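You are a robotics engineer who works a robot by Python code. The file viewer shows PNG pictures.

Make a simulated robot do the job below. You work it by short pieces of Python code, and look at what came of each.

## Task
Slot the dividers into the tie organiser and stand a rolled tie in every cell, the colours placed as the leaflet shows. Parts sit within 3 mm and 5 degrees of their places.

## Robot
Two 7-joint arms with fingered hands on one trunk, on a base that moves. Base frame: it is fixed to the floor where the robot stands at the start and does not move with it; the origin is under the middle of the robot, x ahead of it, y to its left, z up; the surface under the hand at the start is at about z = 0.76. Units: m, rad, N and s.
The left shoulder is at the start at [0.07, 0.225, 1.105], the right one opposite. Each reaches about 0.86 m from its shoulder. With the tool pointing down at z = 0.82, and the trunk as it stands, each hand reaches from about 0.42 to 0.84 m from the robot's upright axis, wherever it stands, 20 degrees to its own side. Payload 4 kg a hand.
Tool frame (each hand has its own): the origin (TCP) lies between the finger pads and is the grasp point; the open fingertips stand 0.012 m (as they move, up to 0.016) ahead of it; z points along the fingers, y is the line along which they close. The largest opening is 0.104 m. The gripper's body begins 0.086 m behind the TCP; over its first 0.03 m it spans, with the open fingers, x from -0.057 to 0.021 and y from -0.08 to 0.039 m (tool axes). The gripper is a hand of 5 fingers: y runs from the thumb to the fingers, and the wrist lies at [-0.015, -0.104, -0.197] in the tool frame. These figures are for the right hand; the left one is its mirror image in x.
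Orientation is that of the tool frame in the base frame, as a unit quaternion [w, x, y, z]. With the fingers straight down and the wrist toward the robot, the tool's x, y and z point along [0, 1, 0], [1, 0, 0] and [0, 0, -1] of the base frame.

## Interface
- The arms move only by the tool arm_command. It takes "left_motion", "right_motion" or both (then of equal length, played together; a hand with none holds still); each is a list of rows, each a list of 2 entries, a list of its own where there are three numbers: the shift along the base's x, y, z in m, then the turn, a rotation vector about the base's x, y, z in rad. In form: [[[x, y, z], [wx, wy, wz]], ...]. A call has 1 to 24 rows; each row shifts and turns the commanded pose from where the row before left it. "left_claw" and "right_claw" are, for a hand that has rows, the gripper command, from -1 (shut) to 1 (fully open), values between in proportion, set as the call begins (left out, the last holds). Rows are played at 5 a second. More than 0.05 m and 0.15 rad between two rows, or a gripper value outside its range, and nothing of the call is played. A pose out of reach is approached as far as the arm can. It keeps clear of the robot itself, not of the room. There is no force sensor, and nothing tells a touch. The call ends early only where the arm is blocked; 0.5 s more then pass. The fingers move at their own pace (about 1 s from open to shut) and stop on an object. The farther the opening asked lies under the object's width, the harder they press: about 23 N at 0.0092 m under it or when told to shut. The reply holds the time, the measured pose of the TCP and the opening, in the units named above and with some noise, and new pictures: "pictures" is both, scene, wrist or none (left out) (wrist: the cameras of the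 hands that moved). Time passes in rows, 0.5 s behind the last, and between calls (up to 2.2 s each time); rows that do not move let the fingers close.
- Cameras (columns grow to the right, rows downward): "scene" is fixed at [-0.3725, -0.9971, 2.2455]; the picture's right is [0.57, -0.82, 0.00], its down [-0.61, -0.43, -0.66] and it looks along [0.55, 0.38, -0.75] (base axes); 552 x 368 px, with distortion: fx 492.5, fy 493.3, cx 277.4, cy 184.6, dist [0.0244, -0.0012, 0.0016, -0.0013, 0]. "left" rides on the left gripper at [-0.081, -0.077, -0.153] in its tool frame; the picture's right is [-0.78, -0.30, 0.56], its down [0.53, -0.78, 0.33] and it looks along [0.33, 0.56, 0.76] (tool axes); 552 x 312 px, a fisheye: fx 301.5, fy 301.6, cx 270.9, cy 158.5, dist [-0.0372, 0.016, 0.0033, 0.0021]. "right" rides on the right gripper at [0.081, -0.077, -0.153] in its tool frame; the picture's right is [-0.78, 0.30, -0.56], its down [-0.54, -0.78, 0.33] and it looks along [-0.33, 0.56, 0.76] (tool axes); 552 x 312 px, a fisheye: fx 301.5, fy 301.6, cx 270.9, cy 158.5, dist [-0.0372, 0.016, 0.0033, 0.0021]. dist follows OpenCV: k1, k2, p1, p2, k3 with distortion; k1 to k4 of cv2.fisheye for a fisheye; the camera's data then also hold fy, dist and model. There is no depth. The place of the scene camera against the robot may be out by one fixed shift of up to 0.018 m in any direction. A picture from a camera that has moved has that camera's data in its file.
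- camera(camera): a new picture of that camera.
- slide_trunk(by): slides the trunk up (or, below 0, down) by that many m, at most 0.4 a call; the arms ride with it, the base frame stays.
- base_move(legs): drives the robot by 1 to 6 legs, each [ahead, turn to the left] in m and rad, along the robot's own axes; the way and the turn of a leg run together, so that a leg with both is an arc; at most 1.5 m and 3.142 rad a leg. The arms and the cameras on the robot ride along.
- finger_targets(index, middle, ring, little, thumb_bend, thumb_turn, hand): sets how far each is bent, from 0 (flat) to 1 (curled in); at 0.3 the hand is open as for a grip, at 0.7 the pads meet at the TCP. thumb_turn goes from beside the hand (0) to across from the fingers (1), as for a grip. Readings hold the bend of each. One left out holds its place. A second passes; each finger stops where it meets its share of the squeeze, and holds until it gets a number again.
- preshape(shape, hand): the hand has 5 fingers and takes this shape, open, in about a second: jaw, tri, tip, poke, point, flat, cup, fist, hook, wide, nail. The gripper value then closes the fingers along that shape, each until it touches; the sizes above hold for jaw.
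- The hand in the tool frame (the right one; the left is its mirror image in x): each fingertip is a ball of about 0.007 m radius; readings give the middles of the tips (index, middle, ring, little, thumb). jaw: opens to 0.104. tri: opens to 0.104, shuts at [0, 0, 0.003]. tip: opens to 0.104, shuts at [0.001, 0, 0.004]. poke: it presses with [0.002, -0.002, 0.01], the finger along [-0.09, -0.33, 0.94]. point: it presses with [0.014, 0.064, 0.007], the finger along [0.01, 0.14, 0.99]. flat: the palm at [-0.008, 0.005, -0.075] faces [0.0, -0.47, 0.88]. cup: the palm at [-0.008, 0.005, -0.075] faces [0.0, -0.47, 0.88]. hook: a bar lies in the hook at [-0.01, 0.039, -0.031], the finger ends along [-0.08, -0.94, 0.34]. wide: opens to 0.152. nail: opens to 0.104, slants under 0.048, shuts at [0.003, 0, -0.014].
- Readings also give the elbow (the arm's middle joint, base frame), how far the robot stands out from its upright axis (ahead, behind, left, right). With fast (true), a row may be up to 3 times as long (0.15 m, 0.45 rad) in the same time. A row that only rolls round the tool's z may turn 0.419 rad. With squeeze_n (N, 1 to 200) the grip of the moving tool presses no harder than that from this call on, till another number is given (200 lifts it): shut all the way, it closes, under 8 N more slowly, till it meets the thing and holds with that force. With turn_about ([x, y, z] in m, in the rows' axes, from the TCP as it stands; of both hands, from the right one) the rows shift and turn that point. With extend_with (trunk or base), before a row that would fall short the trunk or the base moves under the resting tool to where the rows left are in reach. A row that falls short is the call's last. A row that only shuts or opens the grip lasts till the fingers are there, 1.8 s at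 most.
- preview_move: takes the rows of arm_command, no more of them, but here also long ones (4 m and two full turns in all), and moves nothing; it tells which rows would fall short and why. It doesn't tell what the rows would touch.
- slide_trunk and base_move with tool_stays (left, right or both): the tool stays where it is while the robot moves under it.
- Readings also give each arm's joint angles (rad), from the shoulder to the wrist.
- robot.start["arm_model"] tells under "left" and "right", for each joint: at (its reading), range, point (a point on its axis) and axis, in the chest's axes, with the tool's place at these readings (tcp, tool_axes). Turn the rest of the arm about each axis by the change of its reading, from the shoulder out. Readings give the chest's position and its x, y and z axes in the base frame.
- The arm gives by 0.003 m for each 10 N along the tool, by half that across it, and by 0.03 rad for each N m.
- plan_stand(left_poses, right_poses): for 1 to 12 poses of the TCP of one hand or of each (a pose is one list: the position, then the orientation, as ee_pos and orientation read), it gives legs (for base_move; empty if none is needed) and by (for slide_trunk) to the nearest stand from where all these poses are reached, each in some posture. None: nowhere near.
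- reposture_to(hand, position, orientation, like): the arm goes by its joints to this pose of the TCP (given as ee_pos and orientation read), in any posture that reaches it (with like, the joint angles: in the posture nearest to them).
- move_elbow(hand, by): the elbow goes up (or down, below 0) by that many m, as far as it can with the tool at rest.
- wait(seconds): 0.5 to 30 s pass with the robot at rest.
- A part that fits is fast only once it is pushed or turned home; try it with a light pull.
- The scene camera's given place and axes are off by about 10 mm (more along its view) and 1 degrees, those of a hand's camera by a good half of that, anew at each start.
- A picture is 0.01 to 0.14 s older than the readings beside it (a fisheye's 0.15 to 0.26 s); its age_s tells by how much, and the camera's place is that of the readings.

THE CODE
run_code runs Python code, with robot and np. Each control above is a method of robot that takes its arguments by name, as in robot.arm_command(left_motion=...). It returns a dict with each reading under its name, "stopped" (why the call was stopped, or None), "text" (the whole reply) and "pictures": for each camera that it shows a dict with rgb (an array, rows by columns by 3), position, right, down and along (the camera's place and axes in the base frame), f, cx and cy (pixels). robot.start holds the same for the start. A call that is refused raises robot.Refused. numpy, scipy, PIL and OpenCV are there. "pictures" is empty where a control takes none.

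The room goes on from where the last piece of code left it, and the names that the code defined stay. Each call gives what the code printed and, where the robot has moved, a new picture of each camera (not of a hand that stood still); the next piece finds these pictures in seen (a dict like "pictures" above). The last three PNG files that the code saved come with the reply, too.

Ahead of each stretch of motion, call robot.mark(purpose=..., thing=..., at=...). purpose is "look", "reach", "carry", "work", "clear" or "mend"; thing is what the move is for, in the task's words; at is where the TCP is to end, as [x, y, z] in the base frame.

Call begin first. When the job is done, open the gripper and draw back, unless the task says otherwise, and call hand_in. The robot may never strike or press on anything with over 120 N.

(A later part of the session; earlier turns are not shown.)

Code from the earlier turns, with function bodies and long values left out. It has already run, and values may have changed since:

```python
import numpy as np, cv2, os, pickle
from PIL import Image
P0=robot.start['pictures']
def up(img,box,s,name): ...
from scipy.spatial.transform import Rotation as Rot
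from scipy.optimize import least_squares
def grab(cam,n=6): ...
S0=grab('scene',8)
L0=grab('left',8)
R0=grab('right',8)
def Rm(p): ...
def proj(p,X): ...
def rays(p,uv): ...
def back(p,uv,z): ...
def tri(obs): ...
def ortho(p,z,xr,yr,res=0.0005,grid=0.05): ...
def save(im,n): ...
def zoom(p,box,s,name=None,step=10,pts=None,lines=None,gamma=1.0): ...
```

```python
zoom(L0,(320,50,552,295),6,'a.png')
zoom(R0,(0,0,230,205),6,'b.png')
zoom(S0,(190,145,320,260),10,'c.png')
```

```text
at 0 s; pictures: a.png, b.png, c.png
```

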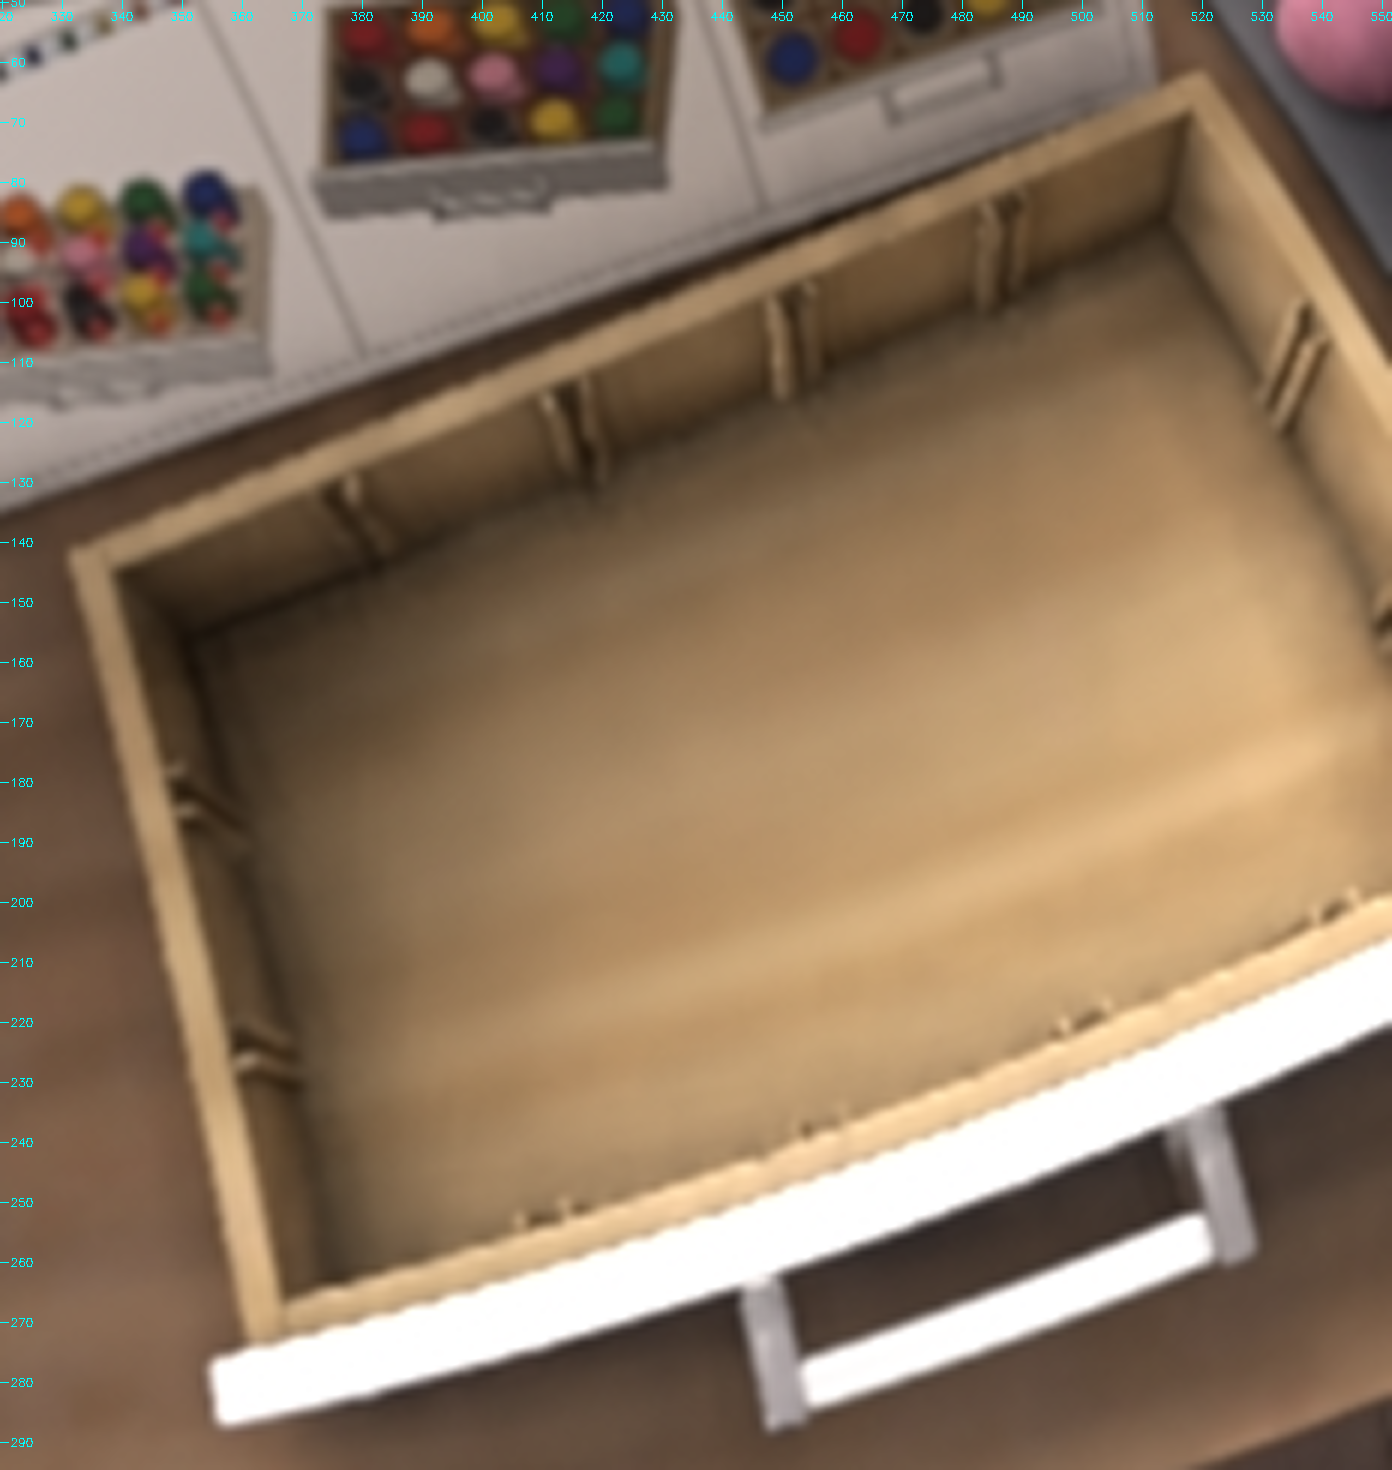

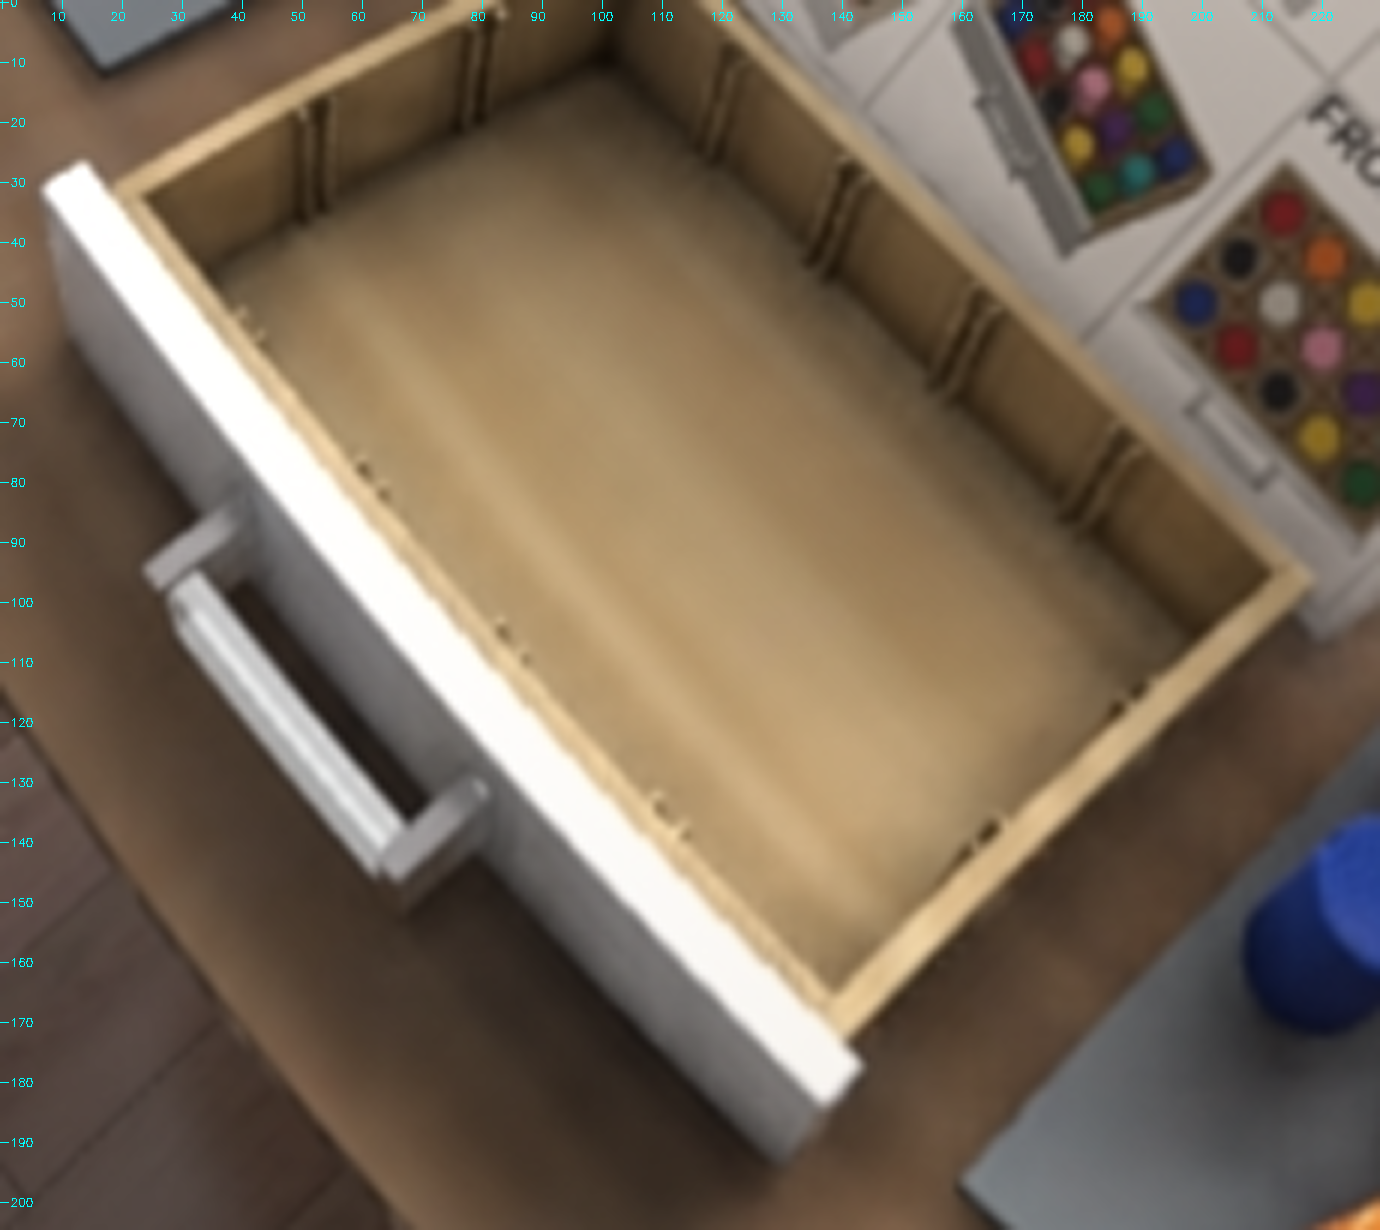

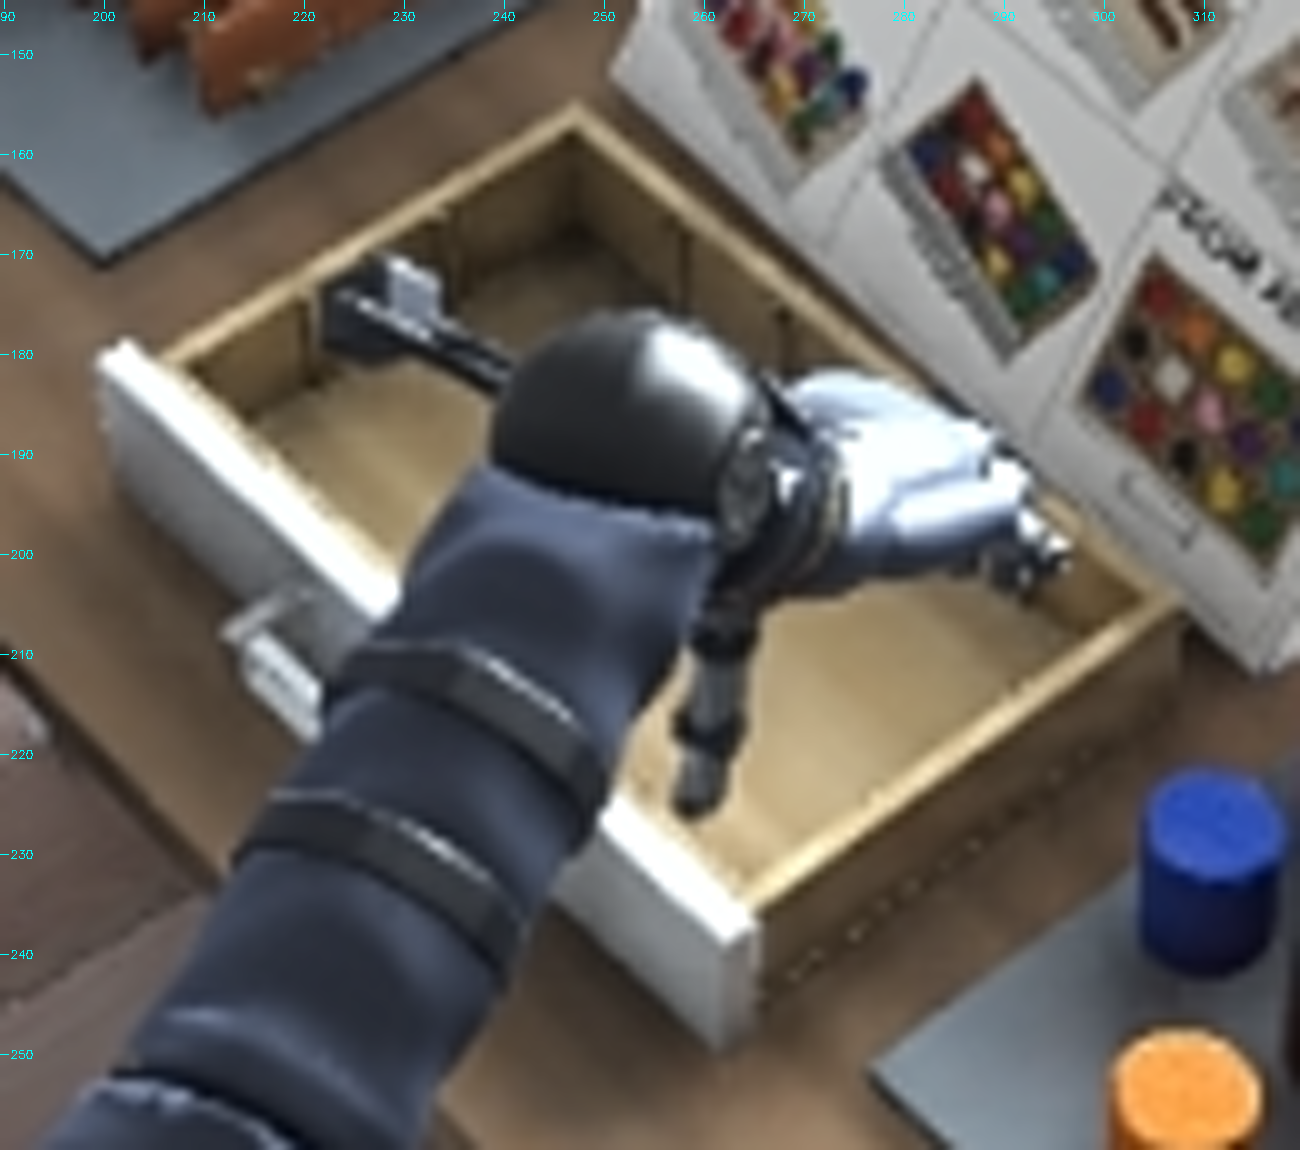

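```python
def Z(o,s): return lambda x,y: np.array([(x+.5)/s-.5+o[0],(y+.5)/s-.5+o[1]])
zl=Z((320,50),6);zr=Z((0,0),6);zs=Z((190,145),10);zl2=Z((160,80),7);zs2=Z((150,85),11);zs3=Z((245,85),10);z3=Z((0,0),3);z5=Z((140,70),5)
obs={
'BLo':[('L0',zl(68,552)),('S0',zs(577,102))],
'BLi':[('L0',zl(112,570)),('S0',zs(577,128))],
'BLf':[('L0',zl(195,640)),('R0',zr(608,55)),('S0',zs(575,228))],
'BRo':[('L0',zl(1202,70)),('R0',zr(1314,577)),('S0',zs(1182,598))],
'BRi':[('L0',zl(1190,113)),('R0',zr(1274,570))],
'FLi':[('L0',zl(282,1308)),('R0',zr(140,197)),('S0',zs(182,364))],
'PLb':[('L0',zl(208,1360)),('R0',zr(83,160)),('S0',zs(124,341))],
'PLf':[('L0',zl(217,1427)),('R0',zr(42,187)),('S0',zs(98,358))],
'PRb':[('R0',zr(863,1066)),('S0',zs(757,922))],
'PRf':[('R0',zr(823,1107)),('S0',zs(729,940))],
'PRfb':[('R0',zr(780,1165)),('S0',zs(720,1050))],
'HL':[('L0',zl(767,1431)),('R0',zr(143,570)),('S0',zs(220,632))],
'HR':[('L0',zl(1256,1251)),('R0',zr(398,882))],
'matL':[('L0',zl2(1050,1265)),('R0',zr(105,68)),('S0',zs(104,260))],
'matR':[('R0',zr(960,1185)),('S0',zs(868,1075))],
'leafBL':[('L0',zl2(1082,402)),('S0',zs3(60,680))],
'leafBR':[('R0',zr(1322,640)),('S0',zs3(712,1275))],
'd1nt':[('L0',zl2(775,975)),('S0',zs2(660,695))],
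'd1nb':[('L0',zl2(885,995)),('S0',zs2(675,790))],
'd1fb':[('L0',zl2(785,380)),('S0',zs2(1058,565))],
'ribLB1':[('L0',zl(245,1060)),('R0',zr(303,115))],
'ribLA2':[('L0',zl(176,770)),('R0',zr(500,12))],
'ribF2b':[('L0',zl(843,1110)),('R0',zr(383,492))],
'ribF4a':[('L0',zl(1316,912)),('R0',zr(661,797))],
'ribF4b':[('L0',zl(1354,895)),('R0',zr(684,826))],
'ribB4b':[('L0',zl(1018,195)),('R0',zr(1138,452))],
'ribB3b':[('L0',zl(808,286)),('R0',zr(995,308))],
}
V={'L0':L0,'R0':R0,'S0':S0}
for k,o in obs.items():
    X,e=tri([(V[n],uv) for n,uv in o]);print(k,X.round(4),e)
```

```text
BLo [ 0.7509 -0.0707  0.805 ] [array([1., 3.]), array([ 0.9, -1. ])]
BLi [ 0.7386 -0.0795  0.8041] [array([0.8, 2.8]), array([ 0.9, -0.9])]
BLf [ 0.7246 -0.0848  0.7637] [array([0.5, 3.4]), array([1.1, 1.2]), array([ 0.5, -1.5])]
BRo [ 0.6563 -0.4234  0.8273] [array([0.2, 5. ]), array([2.5, 2.1]), array([ 0.4, -2.1])]
BRi [ 0.6474 -0.4071  0.8369] [array([0.2, 3. ]), array([ 2.3, -1.1])]
FLi [ 0.5305 -0.039   0.8199] [array([ 0.3, -0.6]), array([-0. ,  0.8]), array([-0.3, -0.4])]
PLb [ 0.5252 -0.0168  0.8252] [array([-0.1,  0.3]), array([-0. ,  1.2]), array([ 0.1, -0.6])]
PLf [ 0.5097 -0.0148  0.827 ] [array([ 0.6, -1. ]), array([-0.2,  0.7]), array([-0.4, -0.4])]
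PRb [ 0.4464 -0.3794  0.8165] [array([-1.4,  1. ]), array([ 0.6, -0.4])]
PRf [ 0.432  -0.3762  0.8182] [array([-0.7,  0.4]), array([ 0.3, -0.2])]
PRfb [ 0.4305 -0.3733  0.7503] [array([-1.4,  0.8]), array([ 0.7, -0.4])]
HL [ 0.4451 -0.1306  0.8068] [array([-0.6,  0.4]), array([-0.1,  1.7]), array([ 0.3, -0.6])]
HR [ 0.4186 -0.2523  0.8197] [array([-0.1,  0.4]), array([ 0.3, -0.1])]
matL [0.5977 0.0694 0.7565] [array([ 0.6, -0.4]), array([0.2, 0.9]), array([-0.5, -0.6])]
matR [ 0.4545 -0.4226  0.7481] [array([-1.6,  1.2]), array([ 0.8, -0.6])]
leafBL [ 0.8205 -0.0335  0.7429] [array([1.5, 3.3]), array([ 1.1, -1.4])]
leafBR [ 0.6946 -0.4402  0.7491] [array([-1.1,  2.1]), array([ 0.4, -1.3])]
d1nt [0.7022 0.1034 0.7822] [array([ 0.7, -1.4]), array([-0.7, -0. ])]
d1nb [0.6999 0.0977 0.7354] [array([ 0.3, -0.6]), array([-0.3,  0. ])]
d1fb [0.8945 0.0505 0.7423] [array([2.1, 2.8]), array([ 0.8, -1.7])]
ribLB1 [ 0.5909 -0.0541  0.8181] [array([-0.2,  1. ]), array([ 0.8, -0.2])]
ribLA2 [ 0.6696 -0.071   0.8189] [array([-0.1,  1.6]), array([ 1.2, -0.4])]
ribF2b [ 0.5019 -0.1793  0.8248] [array([-0.2,  1.1]), array([ 0.8, -0.2])]
ribF4a [ 0.4741 -0.3001  0.833 ] [array([-0.1,  1.3]), array([ 1. , -0.4])]
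ribF4b [ 0.4712 -0.3099  0.8339] [array([-0.1,  1.6]), array([ 1.3, -0.5])]
ribB4b [ 0.6612 -0.3514  0.83  ] [array([0.2, 3.3]), array([ 2.5, -1.2])]
ribB3b [ 0.6757 -0.2855  0.8303] [array([0.2, 3.2]), array([ 2.4, -1.1])]
at 0 s; pictures: none, as the robot has not moved
```

```python
def qR(q): return Rot.from_quat([q[1],q[2],q[3],q[0]]).as_matrix()
def tips(rd,h): 
    return np.array(rd[h+'_ee_pos'])+np.array(rd[h+'_fingertips'])@qR(rd[h+'_orientation']).T
st=robot.start
zoom(S0,(270,190,415,315),9,'a.png')
zoom(R0,(150,80,370,312),6,'b.png',pts=tips(st,'right'))
zoom(L0,(150,80,370,312),6,'c.png',pts=tips(st,'left'))
print(L0['reads'][-1])
```

```text
{'stopped': None, 'text': 'taken', 'taken': ''}
at 0 s; pictures: a.png, b.png, c.png
```

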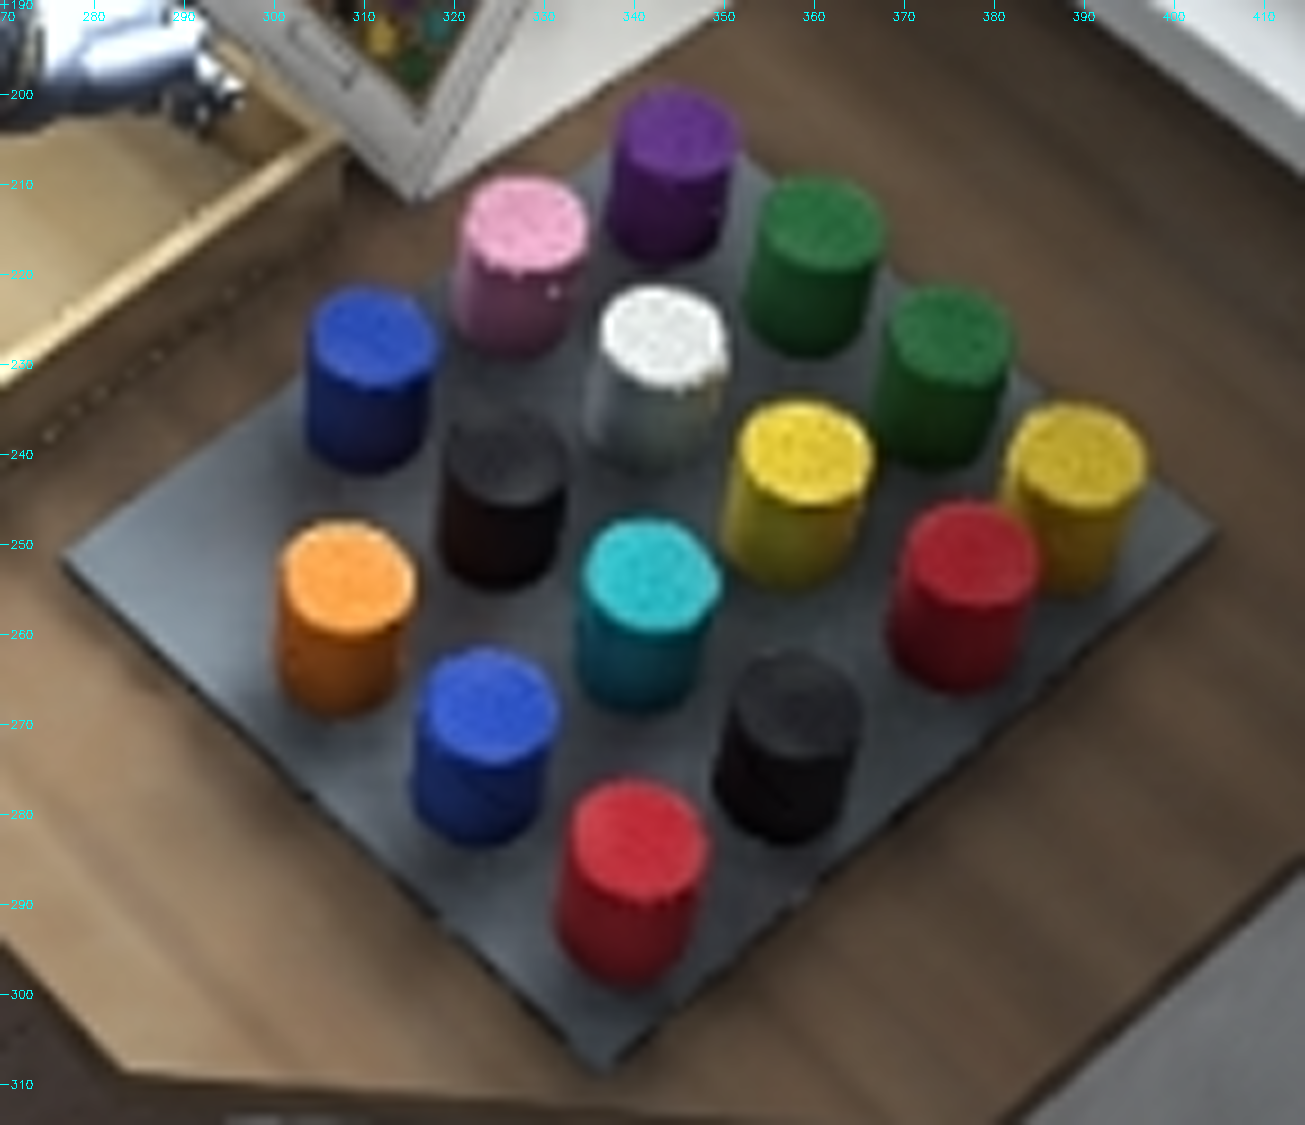

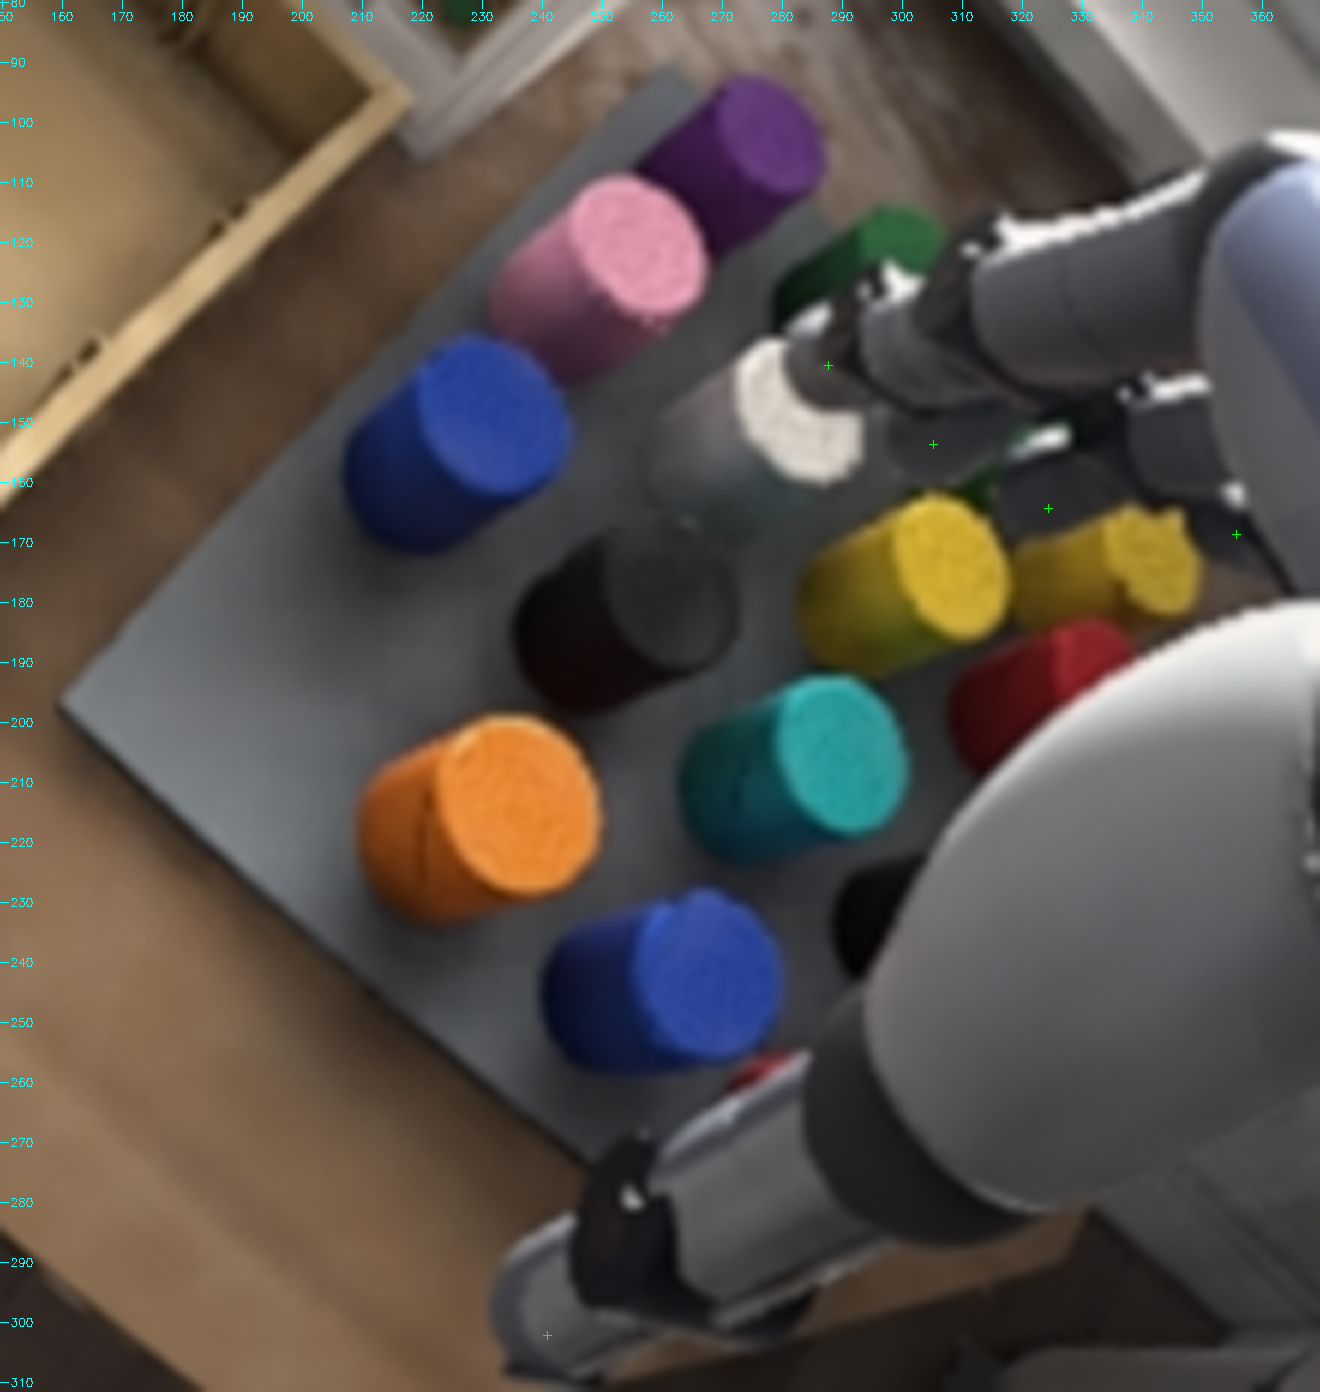

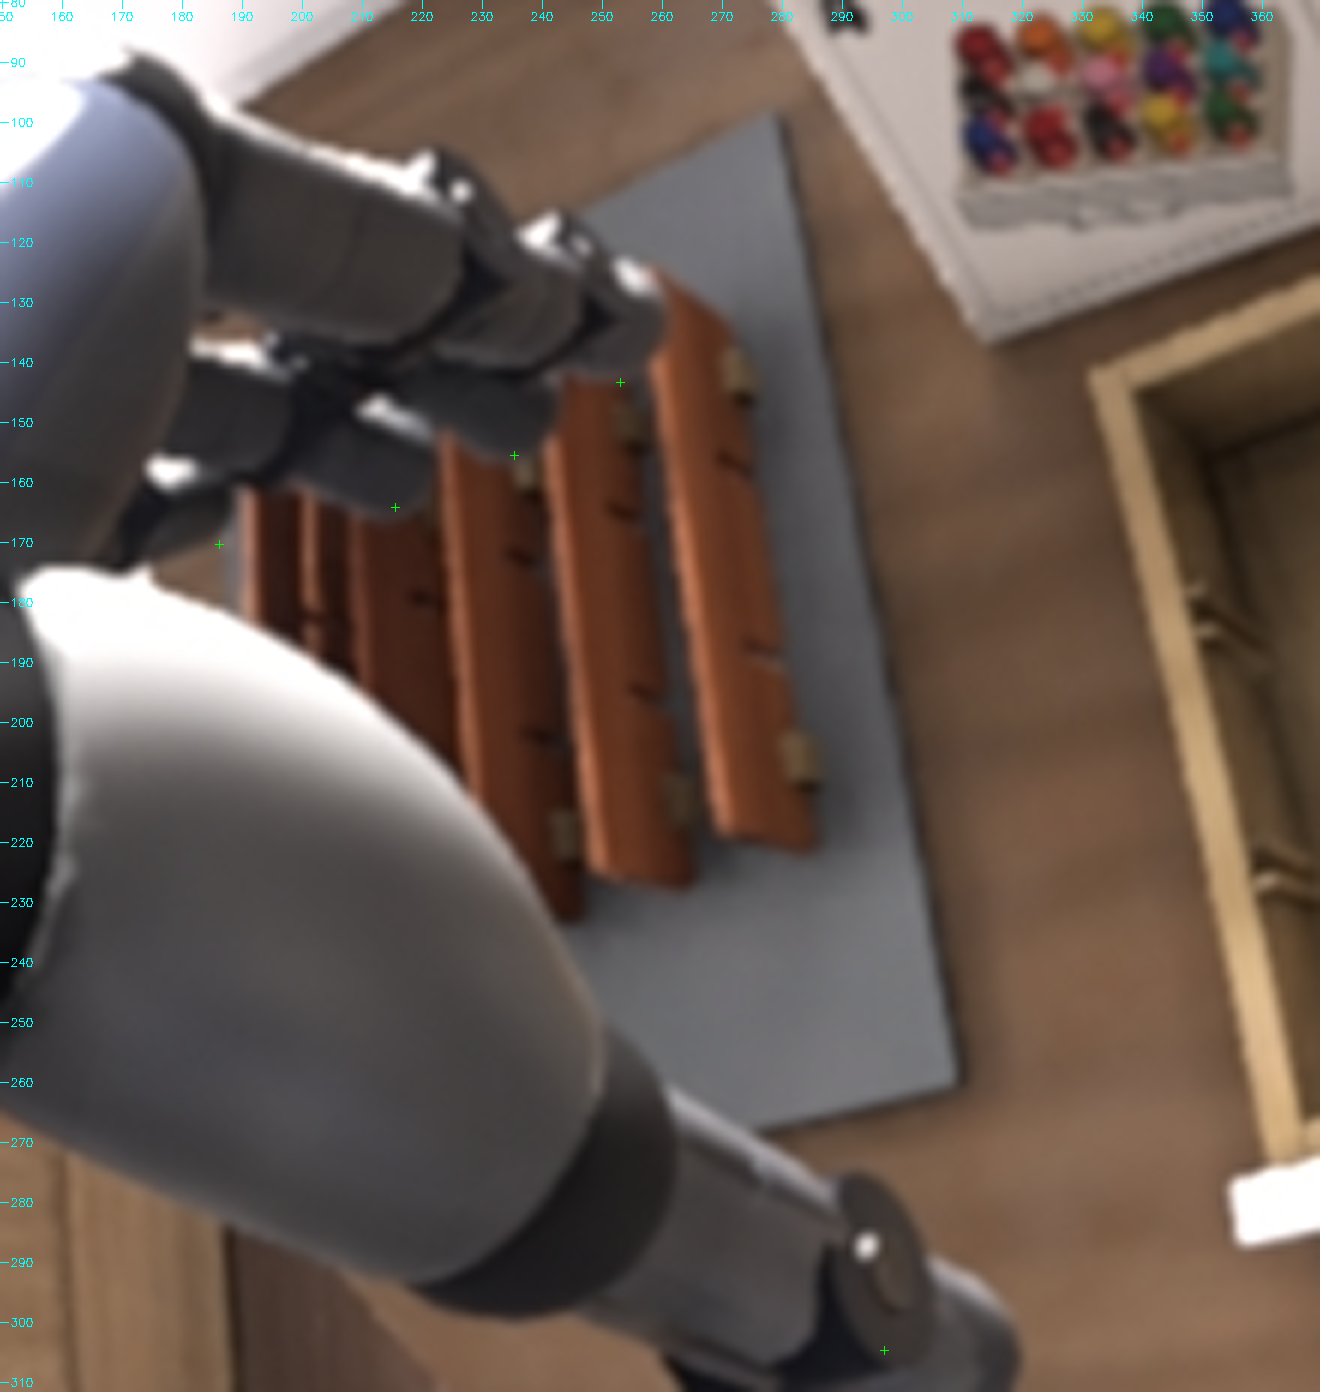

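```python
print([robot.camera(camera='left')['pictures']['left']['position'] for i in range(3)])
for n,c in [('L0','left'),('R0','right'),('S0','scene')]: V[n]['cam']=c
CAL={c:np.zeros(6) for c in ['left','right','scene']}
def cor(p,cal=None,extra=None):
    c=(CAL if cal is None else cal)[p['cam']]
    R=Rm(p);q=dict(p)
    R2=R@Rot.from_rotvec(c[:3]).as_matrix();pos=p['position']+R@c[3:]
    if extra is not None:
        R2=Rot.from_rotvec(extra[:3]).as_matrix()@R2;pos=pos+extra[3:]
    q['position']=pos;q['right'],q['down'],q['along']=R2.T
    return q
# drawer frame: a = toward the back, b = to the left
def DW(d,P):
    P=np.atleast_2d(np.array(P,float));c,s=np.cos(d['yaw']),np.sin(d['yaw'])
    return np.c_[d['x']+c*P[:,0]-s*P[:,1],d['y']+s*P[:,0]+c*P[:,1],P[:,2]]
D=dict(x=.575,y=-.225,yaw=-.21,A=.1,B=.165,t=.008,zr=.82,zf=.765,pt=.016,pB=.185,zp=.825,zt=.76,zm=.763)
def dpts(d):
    A,B,t,zr,zf,pt,pB,zp=[d[k] for k in 'A B t zr zf pt pB zp'.split()]
    m={'BLo':(A+t,B+t,zr),'BLi':(A,B,zr),'BLf':(A,B,zf),'BRo':(A+t,-B-t,zr),'BRi':(A,-B,zr),'BRf':(A,-B,zf),'FLi':(-A,B,zr),'FRi':(-A,-B,zr),
       'PLb':(-A-t,pB,zp),'PLf':(-A-t-pt,pB,zp),'PRb':(-A-t,-pB,zp),'PRf':(-A-t-pt,-pB,zp),'PRfb':(-A-t-pt,-pB,d['zt'])}
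    return {k:DW(d,v)[0] for k,v in m.items()}
za=Z((270,190),9);zb=Z((150,80),6)
obs['BRf']=[('L0',zl(1168,222))];obs['FRi']=[('R0',zr(828,998))]
obs['blue1']=[('S0',za(374,335)),('R0',zb(495,415))]
obs['pink']=[('S0',za(525,224)),('R0',zb(638,247))]
obs['purple']=[('S0',za(677,133)),('R0',zb(771,135))]
obs['orange']=[('S0',za(348,576)),('R0',zb(519,804))]
obs['teal']=[('S0',za(651,574)),('R0',zb(843,754))]
obs['blue2']=[('S0',za(490,705)),('R0',zb(709,976))]
obs['yel1']=[('S0',za(805,451)),('R0',zb(951,567))]
obs['matLfar']=[('L0',zl2(835,133))]
del obs['matLfar']
known=[]
tl=tips(st,'left');tr=tips(st,'right')
known+=[('L0',tl[0],zb(615,325),1.5),('L0',tl[1],zb(508,405),1.5),('L0',tl[2],zb(385,470),1.5),('L0',tl[4],zb(945,1358),2.5)]
known+=[('R0',tr[0],zb(838,360),1.5),('R0',tr[1],zb(937,435),1.5),('R0',tr[4],zb(562,1305),2.5)]
known+=[('S0',tr[4],zs(697,792),.7),('S0',tl[4],zs2(545,578),.7)]
dk=list(D);free=[k for k in obs if k not in dpts(D)]
def unpack(x):
    cal={c:x[6*i:6*i+6] for i,c in enumerate(['left','right','scene'])}
    d=dict(zip(dk,x[18:18+len(dk)]));F=dict(zip(free,x[18+len(dk):].reshape(-1,3)));return cal,d,F
def res(x):
    cal,d,F=unpack(x);W={n:cor(p,cal) for n,p in V.items()};P={**dpts(d),**F};r=[]
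    for k,o in obs.items():
        for n,uv in o: r+=list((proj(W[n],P[k])[0]-uv)/.5)
    for n,X,uv,s in known: r+=list((proj(W[n],X)[0]-uv)/s)
    for c in cal:
        s=(.012,.012) if c=='scene' else (.007,.004)
        r+=list(cal[c][:3]/s[0])+list(cal[c][3:]/s[1])
    r+=[(d['zt']-.76)/.005,(F['matL'][2]-d['zm'])/.001,(F['matR'][2]-d['zm'])/.001,(d['zm']-d['zt']-.003)/.002,(F['d1nb'][2]-d['zm'])/.002,(F['d1fb'][2]-d['zm'])/.002]
    T=[F[k][2] for k in 'blue1 pink purple orange teal blue2 yel1'.split()];r+=list((T-np.mean(T))/.001)
    return np.array(r)
x0=np.r_[np.zeros(18),[D[k] for k in dk],np.ravel([tri([(V[n],uv) for n,uv in obs[k]])[0] for k in free])]
s=least_squares(res,x0,loss='soft_l1',x_scale=.01)
CAL,D,F=unpack(s.x);np.set_printoptions(suppress=True,precision=4,linewidth=160)
print(s.cost,CAL);print({k:round(v,4) for k,v in D.items()})
def WD(d,X):
    X=np.atleast_2d(np.array(X,float));c,s=np.cos(d['yaw']),np.sin(d['yaw']);dx=X[:,0]-d['x'];dy=X[:,1]-d['y']
    return np.c_[c*dx+s*dy,-s*dx+c*dy,X[:,2]]
for k in F: print(k,F[k],WD(D,F[k])[0])
sd=np.sqrt(np.diag(np.linalg.inv(s.jac.T@s.jac)));print(sd[:18+len(dk)])
```

```text
[array([ 0.4706, -0.1493,  1.2573]), array([ 0.4706, -0.1493,  1.2573]), array([ 0.4706, -0.1493,  1.2573])]
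25.961581883785 {'left': array([-0.0106,  0.0048,  0.0068, -0.0019,  0.0035,  0.0135]), 'right': array([-0.0015, -0.0007,  0.0012, -0.001 ,  0.0003, -0.0063]), 'scene': array([ 0.0065,  0.0004, -0.0131, -0.0057,  0.0035, -0.0128])}
{'x': np.float64(0.5904), 'y': np.float64(-0.2183), 'yaw': np.float64(-0.2192), 'A': np.float64(0.1008), 'B': np.float64(0.1678), 't': np.float64(0.01), 'zr': np.float64(0.8219), 'zf': np.float64(0.7637), 'pt': np.float64(0.0153), 'pB': np.float64(0.1871), 'zp': np.float64(0.8288), 'zt': np.float64(0.7621), 'zm': np.float64(0.7649)}
HL [ 0.4453 -0.1225  0.8051] [-0.1624  0.0619  0.8051]
HR [ 0.4185 -0.2442  0.8067] [-0.1622 -0.0627  0.8067]
matL [0.5922 0.0712 0.765 ] [-0.0612  0.2829  0.765 ]
matR [ 0.4489 -0.4202  0.7647] [-0.0942 -0.2279  0.7647]
leafBL [ 0.8052 -0.0322  0.7617] [0.1692 0.2283 0.7617]
leafBR [ 0.6914 -0.4365  0.7588] [ 0.1461 -0.1911  0.7588]
d1nt [0.6744 0.0856 0.8242] [0.0159 0.3149 0.8242]
d1nb [0.6802 0.0878 0.7652] [0.0211 0.3183 0.7652]
d1fb [0.8726 0.0471 0.765 ] [0.2177 0.3204 0.765 ]
ribLB1 [ 0.5886 -0.0482  0.8182] [-0.0387  0.1656  0.8182]
ribLA2 [ 0.6653 -0.0658  0.8202] [0.04   0.1652 0.8202]
ribF2b [ 0.5024 -0.1707  0.8169] [-0.0962  0.0273  0.8169]
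ribF4a [ 0.4753 -0.2931  0.8195] [-0.096  -0.0981  0.8195]
ribF4b [ 0.4725 -0.3033  0.8199] [-0.0965 -0.1086  0.8199]
ribB4b [ 0.6651 -0.3457  0.8172] [ 0.1006 -0.1081  0.8172]
ribB3b [ 0.6781 -0.2784  0.8205] [ 0.0987 -0.0396  0.8205]
blue1 [ 0.5752 -0.4851  0.8251] [ 0.0432 -0.2637  0.8251]
pink [ 0.6605 -0.5038  0.825 ] [ 0.1305 -0.2634  0.825 ]
purple [ 0.7396 -0.5307  0.8251] [ 0.2136 -0.2725  0.8251]
orange [ 0.472  -0.5388  0.825 ] [-0.0458 -0.3385  0.825 ]
teal [ 0.5413 -0.6333  0.825 ] [ 0.0423 -0.4157  0.825 ]
blue2 [ 0.4543 -0.6132  0.8249] [-0.0469 -0.415   0.8249]
yel1 [ 0.6269 -0.653   0.8249] [ 0.1302 -0.4163  0.8249]
[0.006  0.0044 0.0033 0.0012 0.0014 0.0021 0.0046 0.0036 0.0029 0.0011 0.0014 0.0019 0.0037 0.0042 0.004  0.0069 0.0064 0.0094 0.0023 0.0011 0.0037 0.0008
 0.001  0.0005 0.0032 0.0039 0.0007 0.001  0.0031 0.0037 0.0039]
at 0 s; pictures: none, as the robot has not moved
```

```python
def orthoD(p,z,ar,br,res=0.0005,grid=0.02,d=None,gamma=1.0,marks=True):
    d=d or D
    As=np.arange(ar[1],ar[0],-res);Bs=np.arange(br[1],br[0],-res)
    A_,B_=np.meshgrid(As,Bs,indexing='ij')
    uv=proj(p,DW(d,np.c_[A_.ravel(),B_.ravel(),np.full(A_.size,z)])).astype(np.float32)
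    im=cv2.remap(p['rgb'],uv[:,0].reshape(A_.shape),uv[:,1].reshape(A_.shape),cv2.INTER_CUBIC)
    if gamma!=1: im=(255*(im/255.)**gamma).astype(np.uint8)
    if grid:
        for x in np.arange(np.ceil(ar[0]/grid)*grid,ar[1],grid):
            r=int(round((ar[1]-x)/res));cv2.line(im,(0,r),(8,r),(0,255,255),1);cv2.putText(im,'%.0f'%(x*1000),(10,r+4),0,0.4,(0,255,255),1)
            if marks:
              for y in np.arange(np.ceil(br[0]/grid)*grid,br[1],grid):
                c=int(round((br[1]-y)/res));cv2.circle(im,(c,r),1,(0,255,255),-1)
        for y in np.arange(np.ceil(br[0]/grid)*grid,br[1],grid):
            c=int(round((br[1]-y)/res));cv2.line(im,(c,0),(c,6),(0,255,255),1);cv2.putText(im,'%.0f'%(y*1000),(c-12,18),0,0.4,(0,255,255),1)
    return im
save(np.hstack([orthoD(cor(S0),.82,(-.1,.34),(.26,.6)),orthoD(cor(L0),.82,(-.1,.34),(.26,.6))]),'a.png')
save(orthoD(cor(L0),.819,(-.13,.13),(-.2,.2),res=.0003),'b.png')
save(orthoD(cor(R0),.819,(-.13,.13),(-.2,.2),res=.0003),'c.png')
```

```text
at 0 s; pictures: a.png, b.png, c.png
```

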